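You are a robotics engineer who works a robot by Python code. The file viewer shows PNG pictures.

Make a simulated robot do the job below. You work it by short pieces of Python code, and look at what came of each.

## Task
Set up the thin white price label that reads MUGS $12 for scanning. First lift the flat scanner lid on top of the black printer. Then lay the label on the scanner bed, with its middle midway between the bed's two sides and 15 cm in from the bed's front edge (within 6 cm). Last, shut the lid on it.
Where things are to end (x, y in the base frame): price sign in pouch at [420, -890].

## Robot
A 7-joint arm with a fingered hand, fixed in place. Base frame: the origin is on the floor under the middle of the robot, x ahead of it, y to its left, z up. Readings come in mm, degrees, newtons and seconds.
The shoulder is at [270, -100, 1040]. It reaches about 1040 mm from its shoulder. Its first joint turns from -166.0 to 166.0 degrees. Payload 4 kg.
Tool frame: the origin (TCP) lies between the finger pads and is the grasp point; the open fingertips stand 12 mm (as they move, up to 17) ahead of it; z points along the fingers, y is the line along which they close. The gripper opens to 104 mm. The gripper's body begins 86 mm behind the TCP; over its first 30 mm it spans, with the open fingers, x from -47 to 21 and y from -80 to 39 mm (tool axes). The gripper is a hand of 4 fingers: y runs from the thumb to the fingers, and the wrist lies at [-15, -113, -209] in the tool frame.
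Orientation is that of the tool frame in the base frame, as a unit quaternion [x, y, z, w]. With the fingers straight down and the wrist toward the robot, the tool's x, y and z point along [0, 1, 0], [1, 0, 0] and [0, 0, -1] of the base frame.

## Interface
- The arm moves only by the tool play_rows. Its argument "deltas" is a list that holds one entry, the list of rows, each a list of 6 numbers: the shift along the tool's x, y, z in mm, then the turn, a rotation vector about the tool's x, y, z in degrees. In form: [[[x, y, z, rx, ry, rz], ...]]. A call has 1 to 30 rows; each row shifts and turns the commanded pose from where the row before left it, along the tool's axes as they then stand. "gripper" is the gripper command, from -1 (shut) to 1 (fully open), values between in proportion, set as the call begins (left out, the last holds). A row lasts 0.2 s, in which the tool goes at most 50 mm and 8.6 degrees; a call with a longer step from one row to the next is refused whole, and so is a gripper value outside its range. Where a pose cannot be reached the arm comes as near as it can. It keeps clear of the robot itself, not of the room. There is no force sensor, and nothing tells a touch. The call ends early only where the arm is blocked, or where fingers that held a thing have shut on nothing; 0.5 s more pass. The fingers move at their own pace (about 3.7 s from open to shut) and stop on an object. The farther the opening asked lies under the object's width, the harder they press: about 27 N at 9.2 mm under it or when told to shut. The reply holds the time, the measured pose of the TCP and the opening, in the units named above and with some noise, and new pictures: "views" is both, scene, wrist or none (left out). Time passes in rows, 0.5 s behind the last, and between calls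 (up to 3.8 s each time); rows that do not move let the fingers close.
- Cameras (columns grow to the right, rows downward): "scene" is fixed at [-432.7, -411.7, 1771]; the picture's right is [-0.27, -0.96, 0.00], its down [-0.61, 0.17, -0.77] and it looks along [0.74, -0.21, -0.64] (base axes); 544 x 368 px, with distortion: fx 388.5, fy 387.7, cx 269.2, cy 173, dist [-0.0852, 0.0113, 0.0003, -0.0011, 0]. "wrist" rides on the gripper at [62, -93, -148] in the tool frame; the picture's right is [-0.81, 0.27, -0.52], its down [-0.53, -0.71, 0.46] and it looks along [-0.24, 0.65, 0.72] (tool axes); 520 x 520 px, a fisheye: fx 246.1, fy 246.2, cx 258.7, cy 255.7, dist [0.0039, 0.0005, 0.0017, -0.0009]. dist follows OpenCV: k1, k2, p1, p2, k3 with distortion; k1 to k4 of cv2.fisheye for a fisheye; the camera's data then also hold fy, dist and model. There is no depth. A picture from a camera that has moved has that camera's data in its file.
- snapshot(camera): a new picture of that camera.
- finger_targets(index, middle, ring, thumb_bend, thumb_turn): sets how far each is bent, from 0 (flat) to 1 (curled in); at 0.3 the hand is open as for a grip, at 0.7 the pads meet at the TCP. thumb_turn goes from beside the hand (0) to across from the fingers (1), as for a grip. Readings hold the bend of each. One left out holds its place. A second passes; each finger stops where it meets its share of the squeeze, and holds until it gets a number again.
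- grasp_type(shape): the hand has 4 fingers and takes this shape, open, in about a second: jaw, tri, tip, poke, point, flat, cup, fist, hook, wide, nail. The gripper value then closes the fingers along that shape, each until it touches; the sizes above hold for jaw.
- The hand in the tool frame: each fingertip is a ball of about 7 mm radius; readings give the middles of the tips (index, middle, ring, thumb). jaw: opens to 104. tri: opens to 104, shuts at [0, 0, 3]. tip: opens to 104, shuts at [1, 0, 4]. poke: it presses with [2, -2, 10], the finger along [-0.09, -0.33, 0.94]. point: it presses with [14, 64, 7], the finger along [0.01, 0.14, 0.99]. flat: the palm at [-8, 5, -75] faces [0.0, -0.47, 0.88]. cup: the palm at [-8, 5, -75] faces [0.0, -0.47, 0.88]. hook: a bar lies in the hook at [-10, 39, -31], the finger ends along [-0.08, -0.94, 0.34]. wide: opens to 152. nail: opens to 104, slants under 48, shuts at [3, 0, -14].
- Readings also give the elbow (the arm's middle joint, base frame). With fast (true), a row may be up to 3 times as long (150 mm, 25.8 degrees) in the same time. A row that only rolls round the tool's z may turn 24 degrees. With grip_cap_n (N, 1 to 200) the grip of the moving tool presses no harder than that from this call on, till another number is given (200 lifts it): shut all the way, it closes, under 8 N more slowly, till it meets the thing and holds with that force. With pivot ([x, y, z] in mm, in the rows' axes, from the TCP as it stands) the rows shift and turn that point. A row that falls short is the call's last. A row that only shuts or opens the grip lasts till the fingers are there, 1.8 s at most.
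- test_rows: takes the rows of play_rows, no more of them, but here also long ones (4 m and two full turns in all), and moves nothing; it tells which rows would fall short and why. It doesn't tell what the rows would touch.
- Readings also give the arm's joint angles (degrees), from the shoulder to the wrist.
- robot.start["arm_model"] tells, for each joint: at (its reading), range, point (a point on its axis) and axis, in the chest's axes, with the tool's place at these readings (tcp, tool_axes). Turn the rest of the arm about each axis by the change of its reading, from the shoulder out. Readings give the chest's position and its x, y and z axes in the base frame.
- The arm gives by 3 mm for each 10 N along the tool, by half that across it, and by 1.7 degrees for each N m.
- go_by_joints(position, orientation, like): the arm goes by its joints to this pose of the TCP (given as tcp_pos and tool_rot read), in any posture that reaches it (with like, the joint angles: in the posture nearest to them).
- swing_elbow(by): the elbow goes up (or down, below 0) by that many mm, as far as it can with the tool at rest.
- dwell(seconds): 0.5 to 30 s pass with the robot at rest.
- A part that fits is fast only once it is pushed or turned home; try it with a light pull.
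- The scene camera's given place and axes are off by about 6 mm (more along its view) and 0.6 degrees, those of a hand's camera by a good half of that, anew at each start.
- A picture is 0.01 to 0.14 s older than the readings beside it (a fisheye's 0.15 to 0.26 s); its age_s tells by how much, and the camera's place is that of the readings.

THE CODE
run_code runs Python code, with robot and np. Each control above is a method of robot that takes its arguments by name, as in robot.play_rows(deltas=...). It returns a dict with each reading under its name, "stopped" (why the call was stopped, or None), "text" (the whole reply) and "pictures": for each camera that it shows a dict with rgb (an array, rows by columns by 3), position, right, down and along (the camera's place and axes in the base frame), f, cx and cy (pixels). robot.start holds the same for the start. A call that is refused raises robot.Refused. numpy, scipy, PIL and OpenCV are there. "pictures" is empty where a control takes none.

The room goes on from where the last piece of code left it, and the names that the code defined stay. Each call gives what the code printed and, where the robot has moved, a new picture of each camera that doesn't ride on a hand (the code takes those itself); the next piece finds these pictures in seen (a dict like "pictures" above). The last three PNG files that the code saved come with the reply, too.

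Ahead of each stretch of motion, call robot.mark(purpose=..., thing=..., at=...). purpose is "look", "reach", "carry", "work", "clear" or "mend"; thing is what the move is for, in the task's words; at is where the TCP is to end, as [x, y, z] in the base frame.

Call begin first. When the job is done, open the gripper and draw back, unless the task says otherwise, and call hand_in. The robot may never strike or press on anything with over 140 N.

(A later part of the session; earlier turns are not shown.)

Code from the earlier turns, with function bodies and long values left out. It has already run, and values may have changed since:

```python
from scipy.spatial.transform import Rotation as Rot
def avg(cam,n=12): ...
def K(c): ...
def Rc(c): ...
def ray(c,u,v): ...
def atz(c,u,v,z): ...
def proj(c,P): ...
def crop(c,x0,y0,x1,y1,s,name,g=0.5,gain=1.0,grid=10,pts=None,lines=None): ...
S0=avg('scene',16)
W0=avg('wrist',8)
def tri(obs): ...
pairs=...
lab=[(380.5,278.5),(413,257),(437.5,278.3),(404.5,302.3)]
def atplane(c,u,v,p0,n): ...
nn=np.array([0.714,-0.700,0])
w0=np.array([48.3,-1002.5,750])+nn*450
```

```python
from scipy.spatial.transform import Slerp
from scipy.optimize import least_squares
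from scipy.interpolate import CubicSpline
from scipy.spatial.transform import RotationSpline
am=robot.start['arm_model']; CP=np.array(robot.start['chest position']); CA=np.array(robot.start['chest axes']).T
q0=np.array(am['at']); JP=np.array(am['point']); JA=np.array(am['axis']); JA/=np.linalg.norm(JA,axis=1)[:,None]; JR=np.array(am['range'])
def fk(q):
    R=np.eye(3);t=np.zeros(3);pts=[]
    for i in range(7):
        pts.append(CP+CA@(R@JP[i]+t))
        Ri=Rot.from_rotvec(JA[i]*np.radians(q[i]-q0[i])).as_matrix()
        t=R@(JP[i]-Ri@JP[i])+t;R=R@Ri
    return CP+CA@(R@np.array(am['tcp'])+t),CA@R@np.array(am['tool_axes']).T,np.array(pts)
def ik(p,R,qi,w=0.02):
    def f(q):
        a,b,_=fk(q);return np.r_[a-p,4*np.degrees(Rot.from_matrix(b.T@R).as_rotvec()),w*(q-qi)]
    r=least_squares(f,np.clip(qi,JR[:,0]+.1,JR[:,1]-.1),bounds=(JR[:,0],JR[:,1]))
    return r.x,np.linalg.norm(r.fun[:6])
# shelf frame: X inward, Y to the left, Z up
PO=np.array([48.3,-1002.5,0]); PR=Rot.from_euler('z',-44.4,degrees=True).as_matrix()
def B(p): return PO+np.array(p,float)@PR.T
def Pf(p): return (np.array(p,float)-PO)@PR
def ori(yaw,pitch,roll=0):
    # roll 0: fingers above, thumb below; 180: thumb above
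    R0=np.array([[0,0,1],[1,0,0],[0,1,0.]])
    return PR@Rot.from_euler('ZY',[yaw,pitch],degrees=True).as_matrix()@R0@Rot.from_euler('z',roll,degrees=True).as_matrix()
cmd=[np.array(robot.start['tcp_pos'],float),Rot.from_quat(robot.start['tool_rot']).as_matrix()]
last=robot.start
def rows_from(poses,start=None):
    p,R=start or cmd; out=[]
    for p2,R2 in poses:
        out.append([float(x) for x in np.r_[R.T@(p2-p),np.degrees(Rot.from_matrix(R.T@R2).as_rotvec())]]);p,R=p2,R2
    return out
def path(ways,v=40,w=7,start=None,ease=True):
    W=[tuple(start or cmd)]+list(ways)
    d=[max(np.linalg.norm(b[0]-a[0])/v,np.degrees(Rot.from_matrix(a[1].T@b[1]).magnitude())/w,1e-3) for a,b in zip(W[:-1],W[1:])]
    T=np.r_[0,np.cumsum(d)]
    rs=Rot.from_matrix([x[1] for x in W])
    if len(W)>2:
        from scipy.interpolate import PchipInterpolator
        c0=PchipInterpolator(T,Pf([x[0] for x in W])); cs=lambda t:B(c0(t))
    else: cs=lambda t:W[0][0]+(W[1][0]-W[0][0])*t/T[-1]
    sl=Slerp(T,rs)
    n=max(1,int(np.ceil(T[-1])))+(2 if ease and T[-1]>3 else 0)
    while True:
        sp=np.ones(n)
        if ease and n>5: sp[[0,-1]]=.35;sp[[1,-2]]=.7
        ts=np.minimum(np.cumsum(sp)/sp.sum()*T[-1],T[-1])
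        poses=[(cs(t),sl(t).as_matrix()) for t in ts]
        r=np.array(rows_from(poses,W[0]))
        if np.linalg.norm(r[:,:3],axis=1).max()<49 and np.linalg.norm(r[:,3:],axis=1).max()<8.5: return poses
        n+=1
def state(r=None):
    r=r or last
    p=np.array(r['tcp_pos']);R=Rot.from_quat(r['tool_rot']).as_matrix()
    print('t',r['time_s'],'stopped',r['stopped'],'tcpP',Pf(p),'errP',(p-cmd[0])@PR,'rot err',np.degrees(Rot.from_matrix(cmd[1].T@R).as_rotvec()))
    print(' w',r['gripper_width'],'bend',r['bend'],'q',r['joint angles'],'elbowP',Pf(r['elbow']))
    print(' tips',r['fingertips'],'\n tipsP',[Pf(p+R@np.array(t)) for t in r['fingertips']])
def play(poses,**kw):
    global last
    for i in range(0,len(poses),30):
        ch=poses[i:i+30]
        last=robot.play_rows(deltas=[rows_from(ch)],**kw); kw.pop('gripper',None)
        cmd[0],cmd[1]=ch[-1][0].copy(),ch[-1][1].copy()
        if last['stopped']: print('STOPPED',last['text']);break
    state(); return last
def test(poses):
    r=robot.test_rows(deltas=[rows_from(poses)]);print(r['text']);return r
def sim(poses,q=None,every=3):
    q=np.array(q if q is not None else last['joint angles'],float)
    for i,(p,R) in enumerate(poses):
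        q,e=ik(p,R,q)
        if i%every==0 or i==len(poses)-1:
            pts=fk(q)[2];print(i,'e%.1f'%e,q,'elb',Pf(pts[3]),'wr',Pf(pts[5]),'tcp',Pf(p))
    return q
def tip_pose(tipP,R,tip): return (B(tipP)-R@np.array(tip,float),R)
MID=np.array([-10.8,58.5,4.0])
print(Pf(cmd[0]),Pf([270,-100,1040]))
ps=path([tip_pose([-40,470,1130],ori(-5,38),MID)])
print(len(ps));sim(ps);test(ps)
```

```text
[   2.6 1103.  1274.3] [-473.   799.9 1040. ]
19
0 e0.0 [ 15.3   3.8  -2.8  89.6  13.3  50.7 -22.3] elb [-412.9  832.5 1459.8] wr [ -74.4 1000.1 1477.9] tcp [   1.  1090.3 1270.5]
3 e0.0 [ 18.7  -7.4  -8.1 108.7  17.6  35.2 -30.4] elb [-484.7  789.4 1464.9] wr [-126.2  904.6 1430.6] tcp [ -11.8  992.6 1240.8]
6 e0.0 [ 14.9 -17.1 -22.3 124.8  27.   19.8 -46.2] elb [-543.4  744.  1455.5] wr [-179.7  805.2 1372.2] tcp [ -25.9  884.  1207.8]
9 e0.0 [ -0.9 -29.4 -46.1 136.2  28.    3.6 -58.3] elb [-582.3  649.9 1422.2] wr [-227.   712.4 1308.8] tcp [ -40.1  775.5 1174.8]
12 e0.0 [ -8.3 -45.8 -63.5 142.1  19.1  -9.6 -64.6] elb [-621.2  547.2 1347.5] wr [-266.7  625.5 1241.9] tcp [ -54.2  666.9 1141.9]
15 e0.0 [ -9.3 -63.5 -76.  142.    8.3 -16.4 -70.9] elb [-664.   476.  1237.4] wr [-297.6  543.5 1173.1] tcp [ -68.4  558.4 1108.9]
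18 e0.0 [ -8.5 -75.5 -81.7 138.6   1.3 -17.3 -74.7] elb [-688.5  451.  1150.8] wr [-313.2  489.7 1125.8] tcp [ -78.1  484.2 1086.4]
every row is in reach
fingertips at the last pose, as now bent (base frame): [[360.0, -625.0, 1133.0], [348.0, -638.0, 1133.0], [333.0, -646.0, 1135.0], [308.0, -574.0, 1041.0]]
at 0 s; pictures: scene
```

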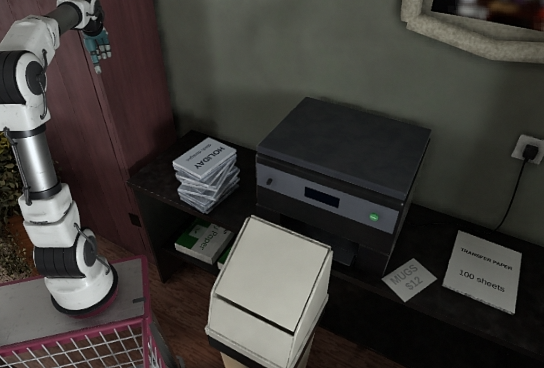

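```python
ps=path([(B([15,720,1250]),ori(15,55)),(B([-50,500,1160]),ori(2,32)),tip_pose([-45,430,1115],ori(-3,20),MID)],v=45,w=8)
print(len(ps));sim(ps);test(ps)
```

```text
19
0 e0.0 [ 15.7   3.8  -3.   89.1  13.9  50.9 -22.8] elb [-412.5  832.  1459.8] wr [ -72.4  995.7 1481. ] tcp [   4.1 1086.8 1274.3]
3 e0.0 [ 20.8  -6.8 -11.3 104.7  23.8  37.4 -36.5] elb [-480.3  789.4 1465. ] wr [-111.3  870.7 1452.4] tcp [  11.6  964.8 1271. ]
6 e0.0 [ 16.8 -14.5 -29.7 116.6  43.2  25.7 -61.1] elb [-528.4  749.8 1458.5] wr [-153.8  748.3 1407.2] tcp [  14.6  834.7 1262.1]
9 e0.0 [ -7.3 -28.7 -58.9 123.6  58.6  10.1 -87.1] elb [-561.1  634.1 1421.1] wr [-189.6  641.8 1351.2] tcp [  14.7  709.6 1248.6]
12 e0.0 [-16.  -59.8 -67.3 129.8  44.9  -7.7 -98. ] elb [-618.   470.8 1265.8] wr [-246.   538.2 1265.5] tcp [ -18.2  582.7 1210.6]
15 e0.0 [-13.4 -84.  -75.3 132.9   7.9 -11.4 -84.9] elb [-664.7  424.6 1093.7] wr [-292.6  465.8 1146.7] tcp [ -54.8  484.3 1143.2]
18 e0.0 [-11.3 -84.  -95.7 132.3 -66.9 -27.3 -23.3] elb [-678.3  430.1 1079.6] wr [-304.   439.5 1026.4] tcp [ -68.2  442.  1061.4]
every row is in reach
fingertips at the last pose, as now bent (base frame): [[328.0, -650.0, 1117.0], [316.0, -662.0, 1118.0], [301.0, -671.0, 1119.0], [296.0, -624.0, 1008.0]]
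at 0 s; pictures: scene
```

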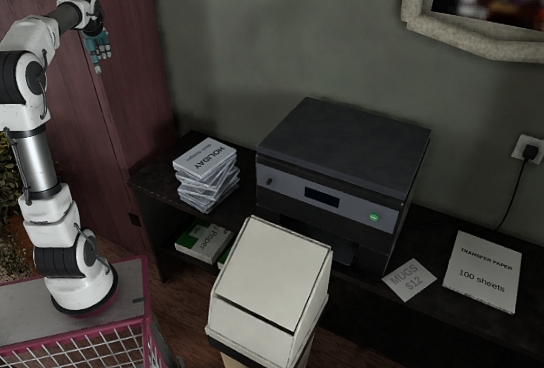

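```python
def ik3(p,R,q3,qi):
    def f(q):
        a,b,_=fk(q);return np.r_[a-p,4*np.degrees(Rot.from_matrix(b.T@R).as_rotvec()),q[2]-q3]
    r=least_squares(f,np.clip(qi,JR[:,0]+.1,JR[:,1]-.1),bounds=(JR[:,0],JR[:,1]))
    return r.x,np.linalg.norm(r.fun[:6])
keys={'stand':tip_pose([-45,430,1115],ori(-3,20),MID),
'touch':tip_pose([45,430,1088],ori(-3,18),MID),
'lid30':tip_pose([90,430,1260],ori(-3,5),MID),
'lid85':(B([350,430,1390]),ori(-10,20)),
'label':(B([-25,70,750]),ori(-45,10,180)),
'bed':(B([30,346,1080]),ori(-10,5,180))}
for k,(p,R) in keys.items():
    print(k)
    for q3 in (-80,-50,-25,0,25):
        out=[]
        for w in ([60,60,-90],[-90,-60,60],[90,-60,90],[-90,60,-90],[0,30,150],[0,30,-150]):
            q,e=ik3(p,R,q3,np.array([80,30,q3,90]+w,float))
            if e<1 and not any(np.abs(q-o).max()<2 for o in out): out.append(q);print('  ',q.round(),'elb',Pf(fk(q)[2][3]).round())
```

```text
stand
   [  88.   35.  -25.  132.  127.  110. -158.] elb [-288.  602. 1367.]
   [  88.   35.  -25.  132.  -53. -110.   22.] elb [-288.  602. 1367.]
   [ 109.   32.    0.  132.  121.   99. -166.] elb [-363.  567. 1377.]
   [109.  32.  -0. 132. -59. -99.  14.] elb [-364.  567. 1377.]
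   [ 130.   35.   24.  132.  117.   88. -172.] elb [-438.  533. 1368.]
   [131.  35.  25. 132. -63. -88.   8.] elb [-439.  532. 1367.]
touch
   [  78.   43.  -25.  124.  141.  109. -156.] elb [-219.  614. 1325.]
   [  78.   43.  -25.  124.  -39. -109.   24.] elb [-219.  614. 1326.]
   [  98.   40.    0.  124.  132.   98. -167.] elb [-296.  557. 1340.]
   [ 98.  40.  -0. 124. -48. -98.  13.] elb [-296.  557. 1340.]
   [119.  43.  25. 124. -55. -86.   3.] elb [-374.  502. 1325.]
lid30
   [  39.   64.  -80.  115.    8. -109.   79.] elb [ -86.  796. 1216.]
   [  54.   40.  -50.  115.  162.  106. -132.] elb [-190.  724. 1348.]
   [  54.   40.  -50.  115.  -18. -106.   48.] elb [-191.  724. 1348.]
   [  72.   32.  -25.  115.  151.  101. -146.] elb [-256.  670. 1381.]
   [  72.   32.  -25.  115.  -29. -101.   34.] elb [-256.  670. 1381.]
   [  92.   29.    0.  115.  144.   94. -156.] elb [-308.  623. 1389.]
   [ 92.  29.   0. 115. -36. -94.  24.] elb [-308.  623. 1389.]
   [ 112.   32.   25.  115.  137.   87. -165.] elb [-359.  574. 1381.]
   [112.  32.  25. 115. -43. -87.  15.] elb [-359.  574. 1381.]
lid85
   [ 48.  58. -80.  53. 161.  45. -90.] elb [-113.  742. 1259.]
   [ 48.  58. -80.  53. -19. -45.  90.] elb [-113.  742. 1259.]
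   [  54.   47.  -50.   53.  149.   40. -108.] elb [-155.  716. 1309.]
   [ 54.  47. -50.  53. -31. -40.  72.] elb [-155.  716. 1309.]
   [  63.   42.  -25.   53.  141.   34. -121.] elb [-185.  684. 1330.]
   [ 63.  42. -25.  53. -39. -34.  59.] elb [-185.  684. 1330.]
   [  75.   40.   -0.   53.  136.   29. -133.] elb [-210.  647. 1337.]
   [ 75.  40.   0.  53. -44. -29.  47.] elb [-210.  647. 1337.]
   [  86.   42.   25.   53.  132.   22. -147.] elb [-230.  607. 1330.]
   [ 86.  42.  25.  53. -48. -22.  33.] elb [-230.  607. 1330.]
label
   [ 71.  98. -80.  74. -44. -59. -72.] elb [-114.  581.  977.]
   [ 71.  98. -80.  74. 136.  59. 108.] elb [-114.  581.  977.]
   [ 79.  79. -50.  74. -60. -41. -90.] elb [-144.  536. 1093.]
   [ 79.  79. -50.  74. 120.  41.  90.] elb [-144.  536. 1093.]
   [  91.   70.  -25.   74.  -70.  -26. -103.] elb [-204.  490. 1148.]
   [ 91.  70. -25.  74. 110.  26.  77.] elb [-204.  490. 1148.]
   [ 105.   67.    0.   74.  -74.  -11. -118.] elb [-276.  446. 1166.]
   [105.  67.   0.  74. 106.  11.  62.] elb [-276.  446. 1166.]
   [ 120.   70.   25.   74. -116.    4.  -95.] elb [-351.  408. 1148.]
   [120.  70.  25.  74.  64.  -4.  85.] elb [-351.  408. 1148.]
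bed
   [ 45.  50. -80. 107. 102.  76.  77.] elb [-146.  760. 1309.]
   [  45.   50.  -80.  107.  -78.  -76. -103.] elb [-146.  760. 1309.]
   [ 59.  30. -50. 107.  88.  52.  75.] elb [-255.  713. 1395.]
   [  59.   30.  -50.  107.  -92.  -52. -105.] elb [-256.  713. 1395.]
   [  77.   23.  -25.  107. -100.  -41. -103.] elb [-312.  677. 1414.]
   [ 77.  23. -25. 107.  80.  41.  77.] elb [-312.  677. 1414.]
   [  97.   22.    0.  107. -109.  -32. -100.] elb [-355.  647. 1418.]
   [ 97.  22.  -0. 107.  71.  32.  80.] elb [-355.  647. 1418.]
   [ 117.   23.   25.  107. -121.  -24.  -92.] elb [-396.  613. 1414.]
   [117.  23.  25. 107.  59.  24.  88.] elb [-396.  613. 1414.]
at 0 s; pictures: none, as the robot has not moved
```

```python
p,R=keys['stand']
qs,e=ik3(p,R,0,np.array([109,32,0,132,-59,-99,14.]))
for t in np.linspace(0,1,13):
    q=q0+(qs-q0)*t; a,b,pts=fk(q)
    d=(p-cmd[0]);d/=np.linalg.norm(d)
    print('%.2f'%t,'tcp',Pf(a).round(),'thumb',Pf(a+b@[0,-58,2]).round(),'mid',Pf(a+b@MID).round(),'wr',Pf(pts[5]).round(),'dev',np.linalg.norm(np.cross(a-cmd[0],d)).round())
print(Pf(atz(W0,148,336,0)),Pf(tri([(S0,135,219),(W0,149.5,311)])[0]))
```

```text
0.00 tcp [  -0. 1104. 1277.] thumb [ -42. 1064. 1275.] mid [  49. 1138. 1273.] wr [ -71. 1014. 1486.] dev 3.0
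0.08 tcp [  83. 1031. 1243.] thumb [  35.  999. 1236.] mid [ 138. 1053. 1245.] wr [ -30.  965. 1443.] dev 88.0
0.17 tcp [ 147.  945. 1215.] thumb [  95.  921. 1202.] mid [ 204.  958. 1223.] wr [   1.  906. 1399.] dev 161.0
0.25 tcp [ 190.  853. 1189.] thumb [ 138.  836. 1172.] mid [ 247.  860. 1205.] wr [  19.  843. 1355.] dev 213.0
0.33 tcp [ 213.  764. 1167.] thumb [ 162.  751. 1144.] mid [ 269.  766. 1189.] wr [  24.  776. 1312.] dev 245.0
0.42 tcp [ 218.  682. 1145.] thumb [ 169.  670. 1117.] mid [ 271.  682. 1173.] wr [  16.  709. 1269.] dev 259.0
0.50 tcp [ 207.  610. 1125.] thumb [ 161.  599. 1092.] mid [ 258.  609. 1157.] wr [  -4.  645. 1228.] dev 256.0
0.58 tcp [ 183.  550. 1104.] thumb [ 140.  540. 1067.] mid [ 230.  549. 1141.] wr [ -37.  587. 1188.] dev 239.0
0.67 tcp [ 148.  504. 1085.] thumb [ 108.  494. 1044.] mid [ 192.  503. 1125.] wr [ -79.  536. 1151.] dev 208.0
0.75 tcp [ 103.  472. 1069.] thumb [  67.  463. 1025.] mid [ 143.  469. 1113.] wr [-130.  495. 1115.] dev 167.0
0.83 tcp [  51.  452. 1059.] thumb [  20.  445. 1010.] mid [  87.  448. 1106.] wr [-185.  465. 1083.] dev 118.0
0.92 tcp [  -6.  443. 1056.] thumb [ -31.  439. 1004.] mid [  24.  435. 1107.] wr [-244.  446. 1053.] dev 62.0
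1.00 tcp [ -68.  442. 1061.] thumb [ -86.  443. 1006.] mid [ -45.  430. 1115.] wr [-304.  439. 1026.] dev 0.0
[ 135.7 1269.7    0. ] [ 113.2 1332.8  343.6]
at 0 s; pictures: none, as the robot has not moved
```

```python
robot.mark(purpose='reach',thing='scanner lid',at=keys['touch'][0].round().tolist())
ps=path([(B([75,860,1265]),ori(20,66)),(B([50,630,1235]),ori(0,48))],v=45,w=8)
print(len(ps))
r=play(ps)
W1=avg('wrist',8);S1=avg('scene',8);r1=r
crop(W1,0,0,520,520,2,'a.png',g=0.55,gain=1.2,grid=20)
```

```text
13
t 3.7 stopped None tcpP [  46.7  630.8 1236.9] errP [-3.3  0.8  1.9] rot err [-0.  -0.1  0. ]
 w 103.7 bend [0.3, 0.3, 0.3, 0.3, 0.97] q [28.8, -8.1, -43.6, 124.6, 116.4, 29.0, -131.3] elbowP [-493.3  766.4 1463. ]
 tips [[6.2, 58.3, 3.3], [-10.8, 58.5, 4.0], [-27.7, 58.6, 0.2], [0.2, -58.5, 2.1]] 
 tipsP [array([  92.2,  636.9, 1273.5]), array([  92.8,  619.9, 1273.1]), array([  90.3,  603. , 1276. ]), array([   4.7,  631. , 1196.2])]
at 4 s; pictures: scene, a.png
```

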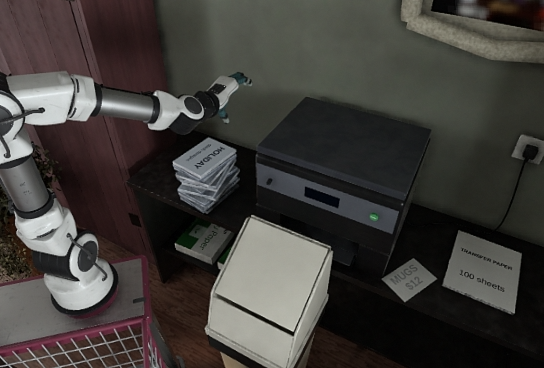

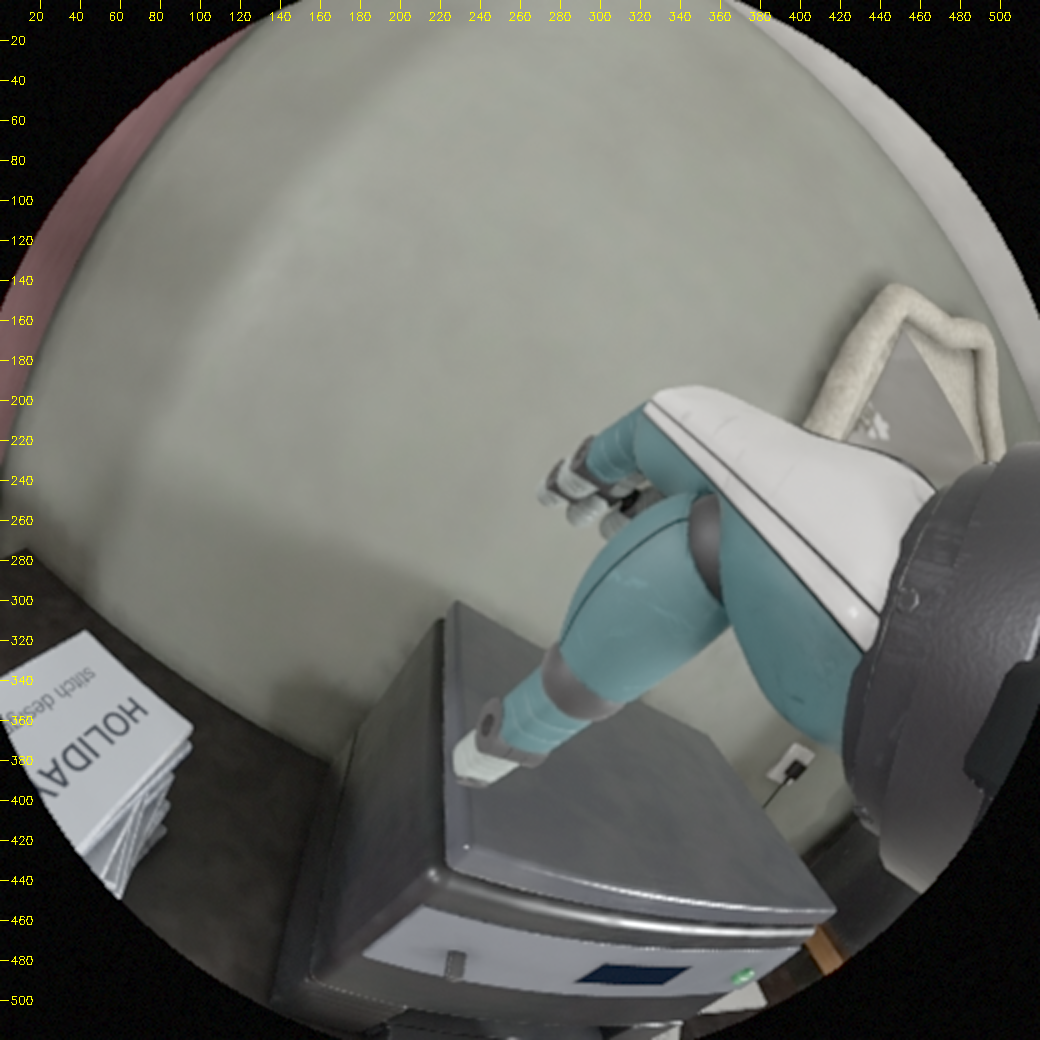

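```python
crop(W1,170,400,300,510,9,'a.png',g=0.6,gain=1.6)
crop(W1,280,410,440,520,8,'b.png',g=0.6,gain=1.6)
crop(W1,200,285,380,385,7,'c.png',g=0.6,gain=1.6)
```

```text
at 4 s; pictures: a.png, b.png, c.png
```

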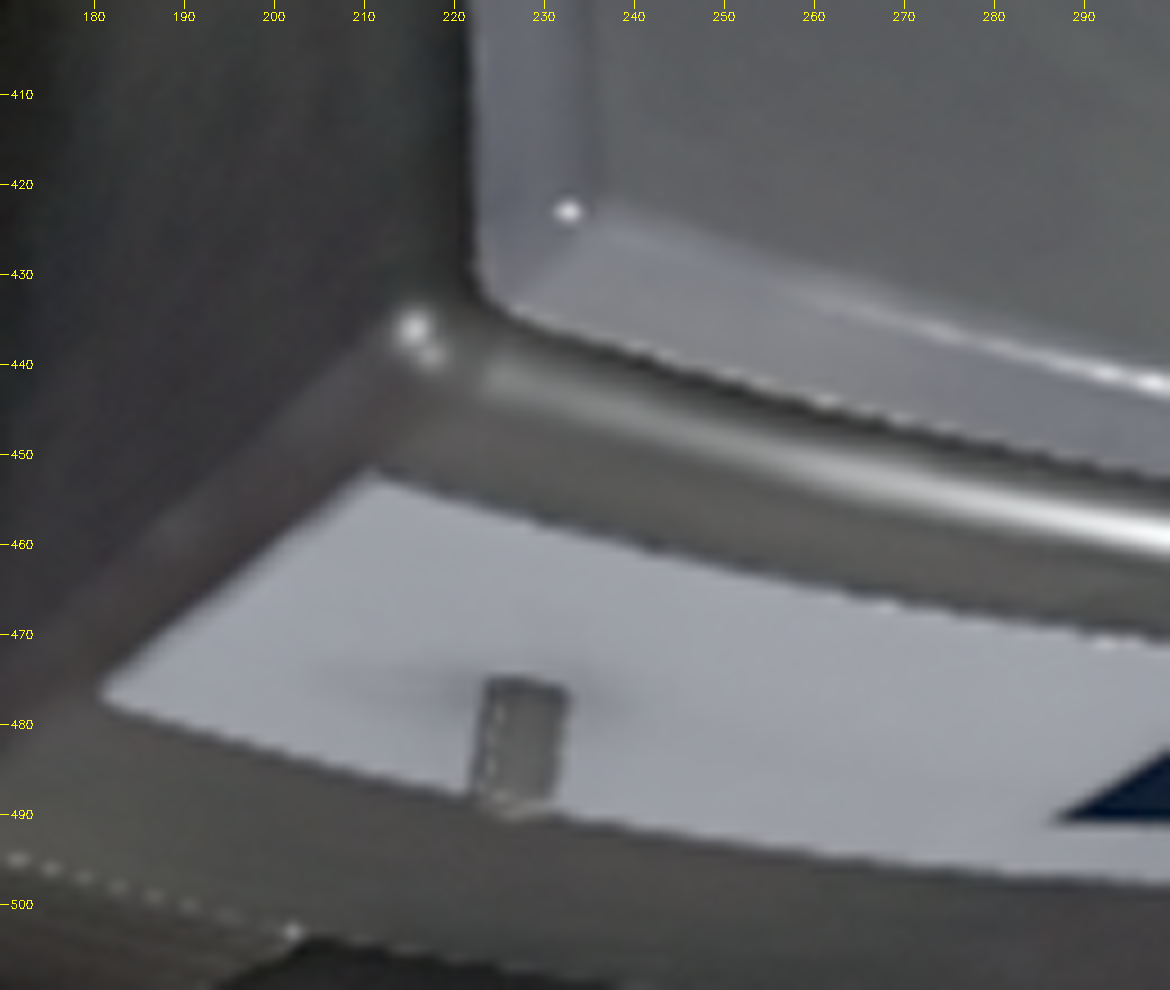

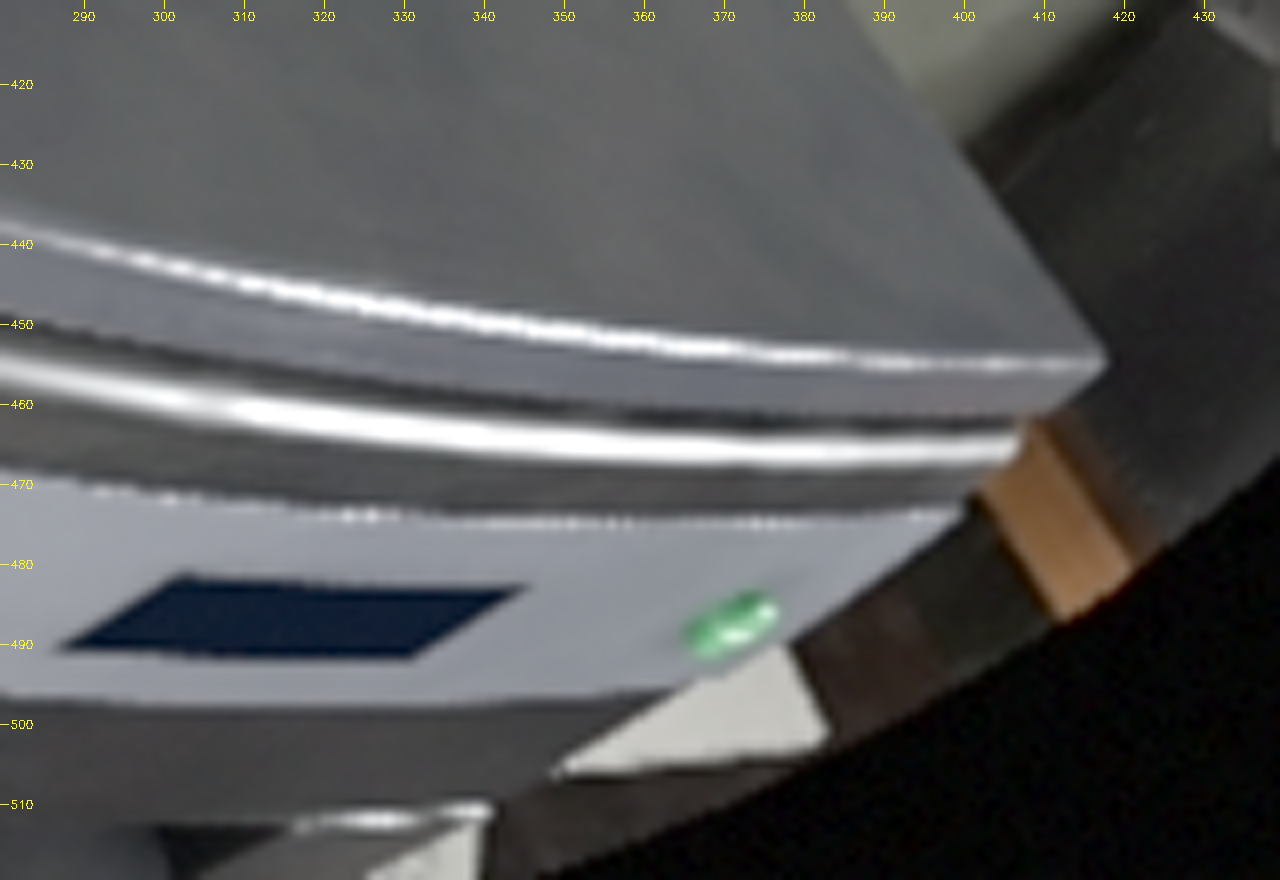

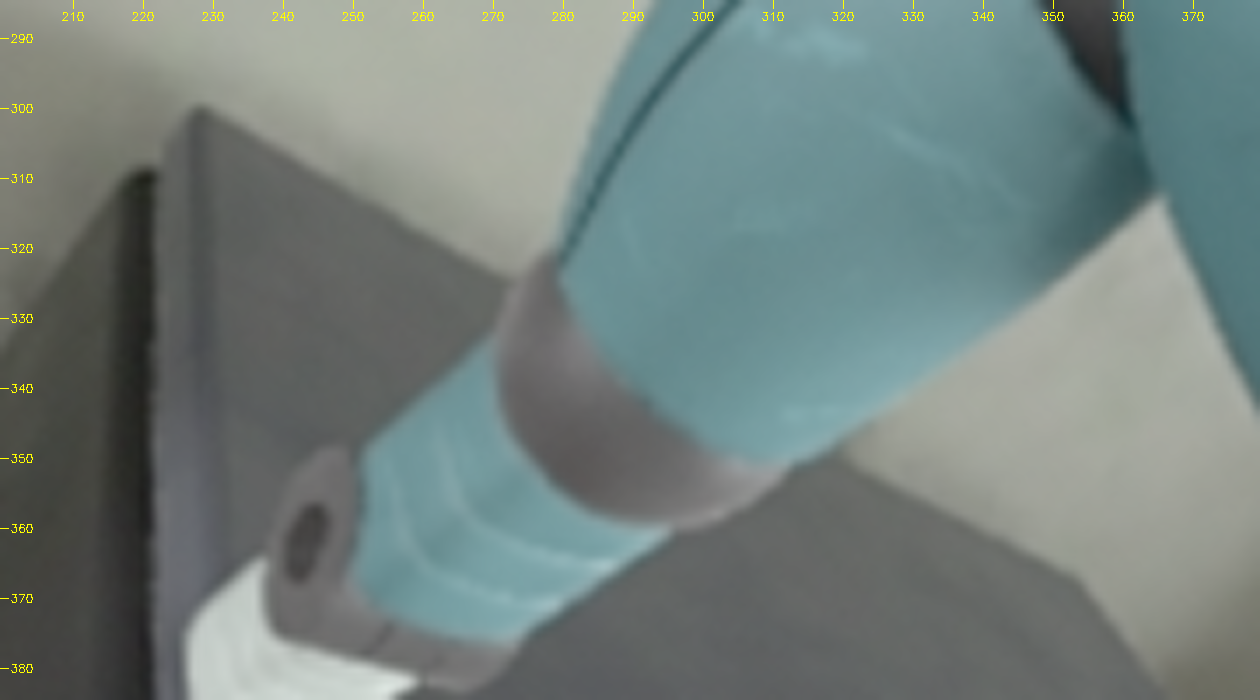

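```python
def tcp_of(r): return np.array(r['tcp_pos']),Rot.from_quat(r['tool_rot']).as_matrix()
def tipsB(r):
    p,R=tcp_of(r);return np.array([p+R@np.array(t) for t in r['fingertips']])
crop(S1,200,55,270,135,12,'a.png',g=0.7,pts=proj(S1,tipsB(r1)))
crop(W1,210,215,340,405,6,'b.png',g=0.9,pts=proj(W1,tipsB(r1)))
crop(S0,250,135,415,245,9,'c.png',g=0.6,gain=1.8)
print(proj(S1,tipsB(r1)),proj(W1,tipsB(r1)))
```

```text
[[241.9  81.5]
 [247.2  82.8]
 [251.9  83.5]
 [228.4 119.6]] [[267.9 247.1]
 [282.5 257.4]
 [299.2 265.2]
 [230.  377.6]]
at 4 s; pictures: a.png, b.png, c.png
```

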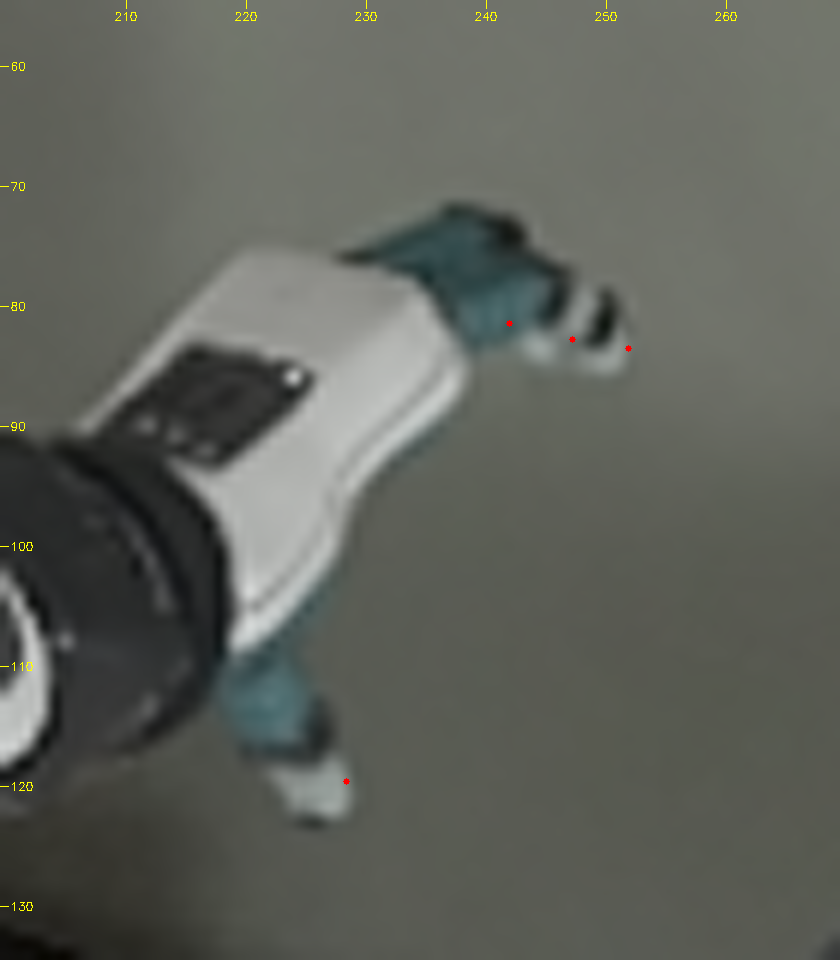

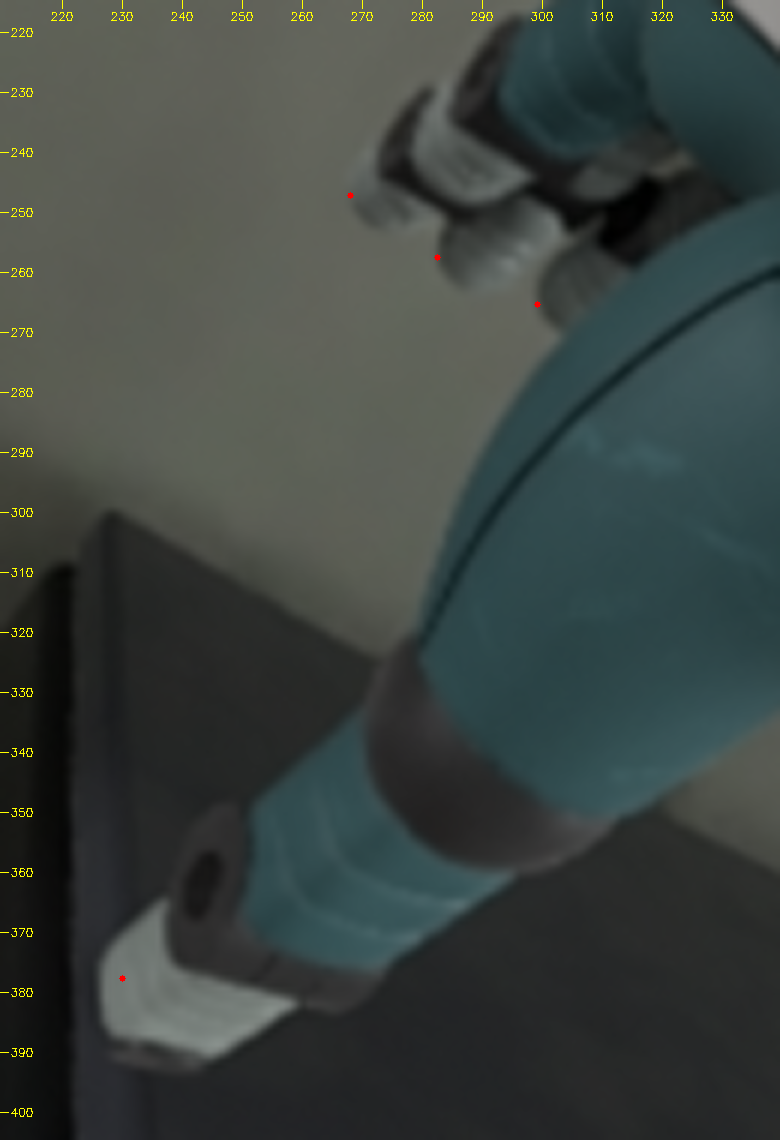

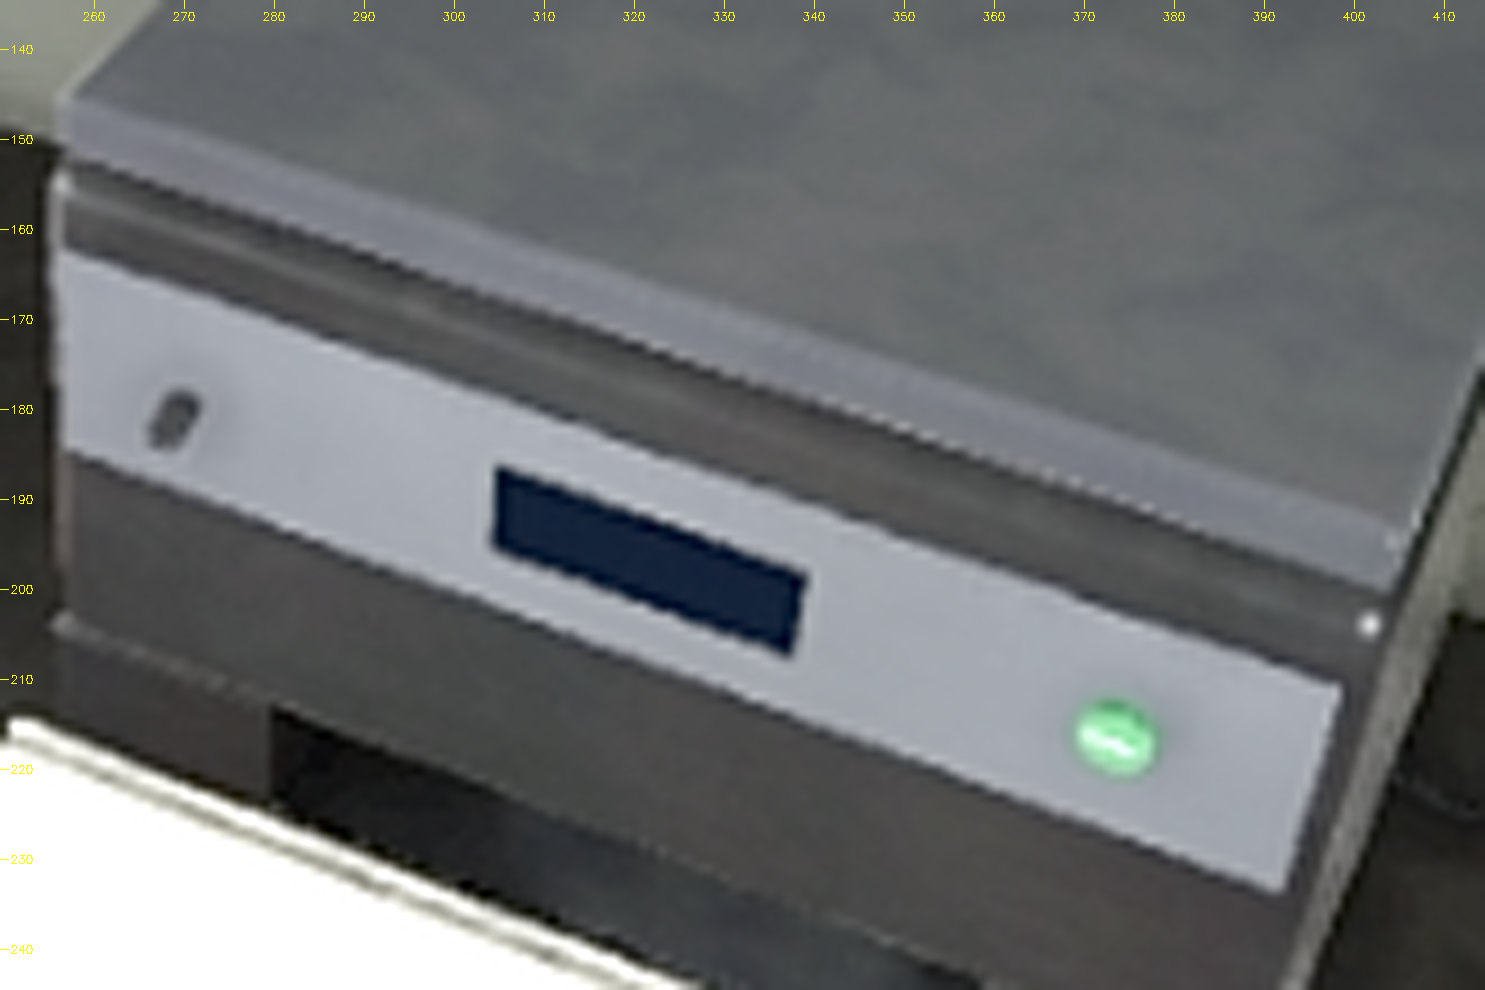

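```python
CAM={'S':S0,'W0':W0,'W1':W1}
def corr(c,x):
    c=dict(c);R=Rc(c);c['position']=np.array(c['position'])+R.T@x[:3]
    R2=Rot.from_rotvec(np.radians(x[3:6])).as_matrix()@R
    c['right'],c['down'],c['along']=R2;return c
OBS={k:{'S':a,'W0':b} for k,(a,b) in pairs.items()}
OBS['lidBLtop']['W1']=(228.3,299.3)
OBS['cd1']['W1']=(42.5,315.3);OBS['cd2']['W1']=(96,362.5)
OBS.update({'lidBRtop':{'S':(431,129.5),'W1':(353.3,367)},'lidFRtop':{'S':(405.8,194.3),'W1':(418.5,455)},'lidFLtop':{'S':(256.7,145.2),'W1':(234.5,424)},
'lidFLbot':{'S':(256.5,151.8),'W1':(222.5,433.3)},'lidFRbot':{'S':(404,200.7),'W1':(410,461.5)},
'panTL':{'S':(256.3,162.2),'W1':(210.5,451.5)},'panBL':{'S':(256.8,184.5),'W1':(180,477.3)},'panTR':{'S':(398.8,210.8),'W1':(400.5,473.2)},'panBR':{'S':(392.2,234),'W1':(364,495.5)},
'dTL':{'S':(304.7,186),'W1':(301.7,481)},'dTR':{'S':(339.5,198),'W1':(346,482.8)},'dBR':{'S':(337.7,207.8),'W1':(331.3,491.8)},'dBL':{'S':(304.1,195.4),'W1':(286,490.8)},
'btn':{'S':(373.5,217.1),'W1':(371,488.3)},'slotTL':{'S':(279.6,213),'W1':(203.5,503.5)},
'labA':{'S':lab[0],'W1':(347.5,506.3)},'labD':{'S':lab[3],'W1':(383.5,502)}})
t0=tipsB(robot.start);t1=tipsB(r1)
FIX=[('S',t0[3],(98,70.8),1.),('S',t0[0],(98.5,57),1.),('S',t0[2],(108.7,55),1.),('S',t1[3],(226.2,120.4),1.),('S',t1[2],(249.6,83.8),1.),('S',t1[1],(245,83),1.),
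('W1',t1[0],(274,246.5),6.),('W1',t1[1],(289,257),6.),('W1',t1[3],(235,379),6.)]
def bundle(show=True):
    global XS,XW,PT
    names=list(OBS)
    P0=np.array([tri([(CAM[c],*uv) for c,uv in OBS[n].items()])[0] for n in names])
    def f(x):
        cs={k:corr(c,x[:6] if k=='S' else x[6:12]) for k,c in CAM.items()}
        P=x[12:].reshape(-1,3);r=[x[:3]/[5,5,8],x[3:6]/.45,x[6:9]/3,x[9:12]/.3]
        for n,p in zip(names,P):
            for c,uv in OBS[n].items(): r.append((proj(cs[c],p)[0]-uv)/(.5 if c=='S' else .7))
        for c,p,uv,s in FIX: r.append((proj(cs[c],p)[0]-uv)/s)
        return np.concatenate(r)
    s=least_squares(f,np.r_[np.zeros(12),P0.ravel()],loss='soft_l1',x_scale='jac')
    XS,XW=s.x[:6],s.x[6:12];PT=dict(zip(names,s.x[12:].reshape(-1,3)))
    print('XS',XS.round(2).tolist(),'XW',XW.round(2).tolist(),'cost',s.cost)
    if show:
        for n in names: print(n,Pf(PT[n]),[ (c,round(float(np.linalg.norm(proj(cc(CAM[c]),PT[n])[0]-uv)),1)) for c,uv in OBS[n].items()])
def cc(c): return corr(c,XW if c['model']=='fisheye' else XS)
bundle()
```

```text
XS [1.97, 2.94, 8.5, -0.29, -0.17, -0.2] XW [-3.62, -0.27, 3.29, 0.19, 0.14, 0.06] cost 116.6135436363164
shelfFL [  21.7 1174.5  740. ] [('S', 0.9), ('W0', 1.5)]
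shelfBL [ 451.9 1163.7  749.7] [('S', 0.0), ('W0', 0.0)]
cd1 [227.6 881.4 930.7] [('S', 0.3), ('W0', 0.2), ('W1', 0.3)]
cd2 [210.3 743.3 928.5] [('S', 0.6), ('W0', 0.4), ('W1', 0.3)]
cd3 [ 20.9 768.2 925.6] [('S', 0.4), ('W0', 0.6)]
cd4 [ 42.6 907.7 927.5] [('S', 0.1), ('W0', 0.1)]
lidBLtop [ 405.2  562.1 1100.1] [('S', 0.3), ('W0', 0.3), ('W1', 0.7)]
lidBRtop [ 399.9  122.  1099.5] [('S', 0.1), ('W1', 0.2)]
lidFRtop [  50.1  123.6 1099.9] [('S', 0.2), ('W1', 0.3)]
lidFLtop [  58.8  566.8 1098.7] [('S', 0.1), ('W1', 0.1)]
lidFLbot [  59.8  567.9 1074.8] [('S', 0.3), ('W1', 0.2)]
lidFRbot [  51.8  123.4 1076.1] [('S', 0.2), ('W1', 0.4)]
panTL [  52.5  565.2 1041.2] [('S', 0.3), ('W1', 0.2)]
panBL [ 50.6 565.2 951.5] [('S', 0.1), ('W1', 0.1)]
panTR [  42.3  128.2 1045.2] [('S', 0.2), ('W1', 0.4)]
panBR [ 54.  127.9 941.8] [('S', 0.5), ('W1', 2.1)]
dTL [  46.   400.1 1017.2] [('S', 0.1), ('W1', 0.1)]
dTR [  44.5  292.1 1017.5] [('S', 0.2), ('W1', 0.3)]
dBR [ 44.4 292.5 980.1] [('S', 0.1), ('W1', 0.2)]
dBL [ 46.1 400.1 979.4] [('S', 0.2), ('W1', 0.3)]
btn [ 37.7 187.4 997.6] [('S', 0.1), ('W1', 0.2)]
slotTL [ 52.8 483.3 860. ] [('S', 0.1), ('W1', 0.2)]
labA [-28.2 117.8 843.3] [('S', 0.5), ('W1', 30.0)]
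labD [-93.8  38.7 870.2] [('S', 0.4), ('W1', 44.2)]
at 4 s; pictures: none, as the robot has not moved
```

```python
for k in ('labA','labD','panBR'): OBS.pop(k)
bundle()
print('white tri',[Pf(atz(cc(W1),*p,760)) for p in [(347.5,506.3),(383.5,502),(378,490)]],'lab',[Pf(atz(cc(S0),*p,750)) for p in lab])
qn=np.array(last['joint angles'])
def jpath(qa,qb,n=11):
    A=fk(qa)[0];d=fk(qb)[0]-A;d/=np.linalg.norm(d)
    for t in np.linspace(0,1,n):
        a,b,pts=fk(qa+(qb-qa)*t)
        print('%.2f'%t,'tcp',Pf(a).round(),'thumb',Pf(a+b@[0,-58,2]).round(),'mid',Pf(a+b@MID).round(),'wr',Pf(pts[5]).round(),'dev',np.linalg.norm(np.cross(a-A,d)).round())
for tp,yaw,pit,q3 in [([-45,430,1130],-3,28,-15),([-45,430,1190],-3,32,-20)]:
    p,R=tip_pose(tp,ori(yaw,pit),MID)
    qs,e=ik3(p,R,q3,np.array([90,32,q3,132,125,99,-160.]));print(qs,e);jpath(qn,qs)
```

```text
XS [0.87, 1.8, 7.11, -0.22, -0.22, -0.25] XW [-3.49, 0.64, 3.35, 0.13, 0.2, 0.07] cost 8.864346738885953
shelfFL [  21.2 1174.3  740.1] [('S', 0.9), ('W0', 1.6)]
shelfBL [ 452.6 1164.   748.1] [('S', 0.0), ('W0', 0.0)]
cd1 [227.5 881.4 930. ] [('S', 0.3), ('W0', 0.2), ('W1', 0.4)]
cd2 [210.3 743.2 927.7] [('S', 0.5), ('W0', 0.4), ('W1', 0.3)]
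cd3 [ 20.7 768.3 925.5] [('S', 0.5), ('W0', 0.7)]
cd4 [ 42.3 907.6 927.5] [('S', 0.1), ('W0', 0.1)]
lidBLtop [ 405.9  562.  1099.2] [('S', 0.2), ('W0', 0.4), ('W1', 0.7)]
lidBRtop [ 401.2  121.2 1098.5] [('S', 0.1), ('W1', 0.3)]
lidFRtop [  50.7  123.3 1099.2] [('S', 0.1), ('W1', 0.2)]
lidFLtop [  58.4  566.7 1098.6] [('S', 0.2), ('W1', 0.1)]
lidFLbot [  59.4  567.9 1074.8] [('S', 0.2), ('W1', 0.2)]
lidFRbot [  52.3  123.  1075.3] [('S', 0.1), ('W1', 0.3)]
panTL [  52.1  565.1 1041.2] [('S', 0.3), ('W1', 0.2)]
panBL [ 50.3 565.1 951.5] [('S', 0.0), ('W1', 0.0)]
panTR [  42.8  127.8 1044.4] [('S', 0.2), ('W1', 0.3)]
dTL [  46.1  400.1 1016.9] [('S', 0.0), ('W1', 0.0)]
dTR [  44.8  292.  1017. ] [('S', 0.2), ('W1', 0.2)]
dBR [ 44.7 292.3 979.5] [('S', 0.2), ('W1', 0.3)]
dBL [ 46.1 400.  979. ] [('S', 0.2), ('W1', 0.2)]
btn [ 38.1 187.1 996.9] [('S', 0.0), ('W1', 0.1)]
slotTL [ 52.8 483.1 859.6] [('S', 0.0), ('W1', 0.1)]
white tri [array([ 98.9, -49.2, 760. ]), array([  91. , -267.7,  760. ]), array([ 152.6, -274.6,  760. ])] lab [array([ 42.2, 120.7, 750. ]), array([175.2,  48.2, 750. ]), array([125.9, -41.2, 750. ]), array([ -7.9,  32.1, 750. ])]
[  97.6   25.1  -15.   132.7  120.1   93.6 -156.7] 3.155640635869397e-13
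0.00 tcp [  45.  631. 1239.] thumb [   3.  631. 1199.] mid [  91.  620. 1276.] wr [-180.  616. 1318.] dev 0.0
0.10 tcp [  45.  618. 1223.] thumb [   4.  616. 1183.] mid [  91.  609. 1261.] wr [-180.  602. 1301.] dev 10.0
0.20 tcp [  43.  603. 1205.] thumb [   2.  599. 1164.] mid [  89.  596. 1243.] wr [-182.  585. 1281.] dev 19.0
0.30 tcp [  39.  586. 1186.] thumb [  -1.  581. 1145.] mid [  84.  580. 1225.] wr [-187.  566. 1259.] dev 28.0
0.40 tcp [  33.  567. 1167.] thumb [  -7.  562. 1125.] mid [  77.  562. 1206.] wr [-195.  546. 1236.] dev 34.0
0.50 tcp [  23.  548. 1148.] thumb [ -15.  542. 1105.] mid [  66.  542. 1189.] wr [-206.  525. 1211.] dev 38.0
0.60 tcp [  10.  527. 1131.] thumb [ -27.  522. 1086.] mid [  52.  521. 1172.] wr [-221.  504. 1185.] dev 38.0
0.70 tcp [  -6.  506. 1114.] thumb [ -41.  502. 1068.] mid [  34.  499. 1158.] wr [-239.  485. 1159.] dev 35.0
0.80 tcp [ -26.  485. 1101.] thumb [ -58.  482. 1053.] mid [  12.  476. 1146.] wr [-261.  467. 1132.] dev 27.0
0.90 tcp [ -49.  463. 1089.] thumb [ -78.  463. 1039.] mid [ -14.  453. 1137.] wr [-286.  452. 1105.] dev 16.0
1.00 tcp [ -75.  442. 1080.] thumb [-101.  444. 1028.] mid [ -45.  430. 1130.] wr [-314.  440. 1078.] dev 0.0
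[  93.2   15.   -20.   130.4  116.2   83.8 -145.9] 1.3439629783767134e-13
0.00 tcp [  45.  631. 1239.] thumb [   3.  631. 1199.] mid [  91.  620. 1276.] wr [-180.  616. 1318.] dev 0.0
0.10 tcp [  41.  614. 1231.] thumb [   0.  613. 1190.] mid [  87.  604. 1268.] wr [-185.  600. 1306.] dev 7.0
0.20 tcp [  36.  597. 1221.] thumb [  -4.  595. 1179.] mid [  81.  588. 1259.] wr [-190.  583. 1293.] dev 13.0
0.30 tcp [  30.  578. 1210.] thumb [ -10.  576. 1168.] mid [  74.  570. 1249.] wr [-198.  565. 1279.] dev 18.0
0.40 tcp [  22.  559. 1199.] thumb [ -17.  557. 1156.] mid [  65.  551. 1238.] wr [-208.  546. 1263.] dev 22.0
0.50 tcp [  11.  540. 1187.] thumb [ -27.  537. 1144.] mid [  54.  531. 1228.] wr [-220.  526. 1247.] dev 24.0
0.60 tcp [  -2.  520. 1177.] thumb [ -39.  518. 1132.] mid [  40.  511. 1218.] wr [-234.  507. 1230.] dev 24.0
0.70 tcp [ -17.  500. 1166.] thumb [ -53.  498. 1120.] mid [  23.  491. 1209.] wr [-251.  488. 1213.] dev 22.0
0.80 tcp [ -35.  480. 1157.] thumb [ -69.  480. 1110.] mid [   3.  470. 1201.] wr [-271.  471. 1195.] dev 18.0
0.90 tcp [ -56.  461. 1149.] thumb [ -87.  462. 1100.] mid [ -19.  450. 1195.] wr [-293.  454. 1176.] dev 10.0
1.00 tcp [ -79.  443. 1143.] thumb [-108.  444. 1092.] mid [ -45.  430. 1190.] wr [-317.  440. 1157.] dev 0.0
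at 4 s; pictures: none, as the robot has not moved
```

```python
p,R=tip_pose([-25,450,1112],ori(-4,22),MID)
qs,e=ik3(p,R,-5,np.array([90,32,-5,132,125,99,-160.]));print(qs,e);jpath(qn,qs)
for tp,pit in [([52,450,1087],20),([58,450,1150],15),([80,450,1220],10)]:
    for q3 in (-15,0,10): print(tp,q3,ik3(*tip_pose(tp,ori(-4,pit),MID),q3,qs))
```

```text
[ 101.1   30.4   -5.   134.6  126.2   98.5 -165.9] 3.0289966297967717e-13
0.00 tcp [  45.  631. 1239.] thumb [   3.  631. 1199.] mid [  91.  620. 1276.] wr [-180.  616. 1318.] dev 0.0
0.10 tcp [  49.  625. 1220.] thumb [   7.  622. 1179.] mid [  95.  617. 1257.] wr [-176.  606. 1297.] dev 14.0
0.20 tcp [  51.  616. 1198.] thumb [  10.  611. 1156.] mid [  97.  611. 1235.] wr [-174.  593. 1273.] dev 27.0
0.30 tcp [  50.  604. 1174.] thumb [  11.  597. 1132.] mid [  96.  600. 1213.] wr [-175.  576. 1247.] dev 38.0
0.40 tcp [  47.  589. 1151.] thumb [   8.  581. 1108.] mid [  92.  586. 1190.] wr [-179.  558. 1218.] dev 47.0
0.50 tcp [  41.  572. 1128.] thumb [   3.  564. 1085.] mid [  84.  569. 1170.] wr [-188.  538. 1188.] dev 51.0
0.60 tcp [  30.  553. 1108.] thumb [  -5.  546. 1063.] mid [  71.  549. 1151.] wr [-201.  519. 1157.] dev 52.0
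0.70 tcp [  16.  532. 1091.] thumb [ -16.  527. 1043.] mid [  55.  527. 1136.] wr [-218.  501. 1125.] dev 47.0
0.80 tcp [  -1.  510. 1077.] thumb [ -31.  506. 1027.] mid [  34.  503. 1125.] wr [-238.  485. 1093.] dev 37.0
0.90 tcp [ -23.  487. 1066.] thumb [ -48.  486. 1014.] mid [   7.  477. 1117.] wr [-261.  473. 1062.] dev 21.0
1.00 tcp [ -50.  463. 1059.] thumb [ -70.  464. 1005.] mid [ -25.  450. 1112.] wr [-287.  464. 1032.] dev 0.0
[52, 450, 1087] -15 (array([  83.4,   38.8,  -15. ,  126.8,  139. ,  102.3, -162.1]), np.float64(5.405308190803871e-13))
[52, 450, 1087] 0 (array([  96.1,   37.7,   -0. ,  126.8,  134.6,   96.3, -168.6]), np.float64(2.1313805750863293e-13))
[52, 450, 1087] 10 (array([ 103.9,   38.1,    9.1,  126.8,  132.3,   92.4, -172. ]), np.float64(0.6849345508957576))
[58, 450, 1150] -15 (array([  82.1,   33.8,  -15. ,  125.5,  141.6,  101.4, -158.5]), np.float64(4.762484779957141e-13))
[58, 450, 1150] 0 (array([  94.7,   32.8,   -0. ,  125.5,  137.6,   96.4, -164.4]), np.float64(2.4207819338189153e-13))
[58, 450, 1150] 10 (array([ 103. ,   33.2,   10. ,  125.5,  135.3,   92.9, -168.1]), np.float64(5.392661036443982e-13))
[80, 450, 1220] -15 (array([  79.2,   29.4,  -15. ,  121.3,  145.9,   97.7, -154.4]), np.float64(4.600552081133202e-13))
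[80, 450, 1220] 0 (array([  91.6,   28.6,   -0. ,  121.2,  142.3,   93.8, -159.8]), np.float64(4.2329972227733256e-13))
[80, 450, 1220] 10 (array([  99.9,   28.9,   10. ,  121.2,  140.2,   91. , -163.3]), np.float64(1.8553270827341574e-13))
at 4 s; pictures: none, as the robot has not moved
```

```python
def goj(p,R,like):
    global last
    last=robot.go_by_joints(position=[float(x) for x in p],orientation=Rot.from_matrix(R).as_quat().tolist(),like=[float(x) for x in like])
    cmd[0],cmd[1]=p.copy(),R.copy();state();return last
p,R=tip_pose([-30,445,1118],ori(-4,23),MID)
qs,e=ik3(p,R,-10,qs)
r2=goj(p,R,qs)
W2=avg('wrist',8);S2=avg('scene',8)
crop(W2,0,0,520,520,2,'a.png',g=0.55,gain=1.2,grid=20,pts=proj(cc(W2),np.array(list(PT.values()))))
```

```text
t 6.7 stopped None tcpP [ -55.9  457.9 1066.4] errP [-0.2  0.3  0.7] rot err [0.2 0.3 0. ]
 w 103.8 bend [0.3, 0.3, 0.3, 0.3, 0.97] q [96.0, 28.9, -12.4, 134.9, 125.8, 99.6, -162.2] elbowP [-333.5  608.7 1394.6]
 tips [[6.2, 58.3, 3.3], [-10.8, 58.5, 4.0], [-27.7, 58.6, 0.2], [0.2, -58.5, 2.1]] 
 tipsP [array([ -29.6,  462.3, 1118.7]), array([ -30. ,  445.3, 1118.6]), array([ -34.5,  428.6, 1120.1]), array([ -77. ,  459.6, 1011.8])]
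at 7 s; pictures: scene, a.png
```

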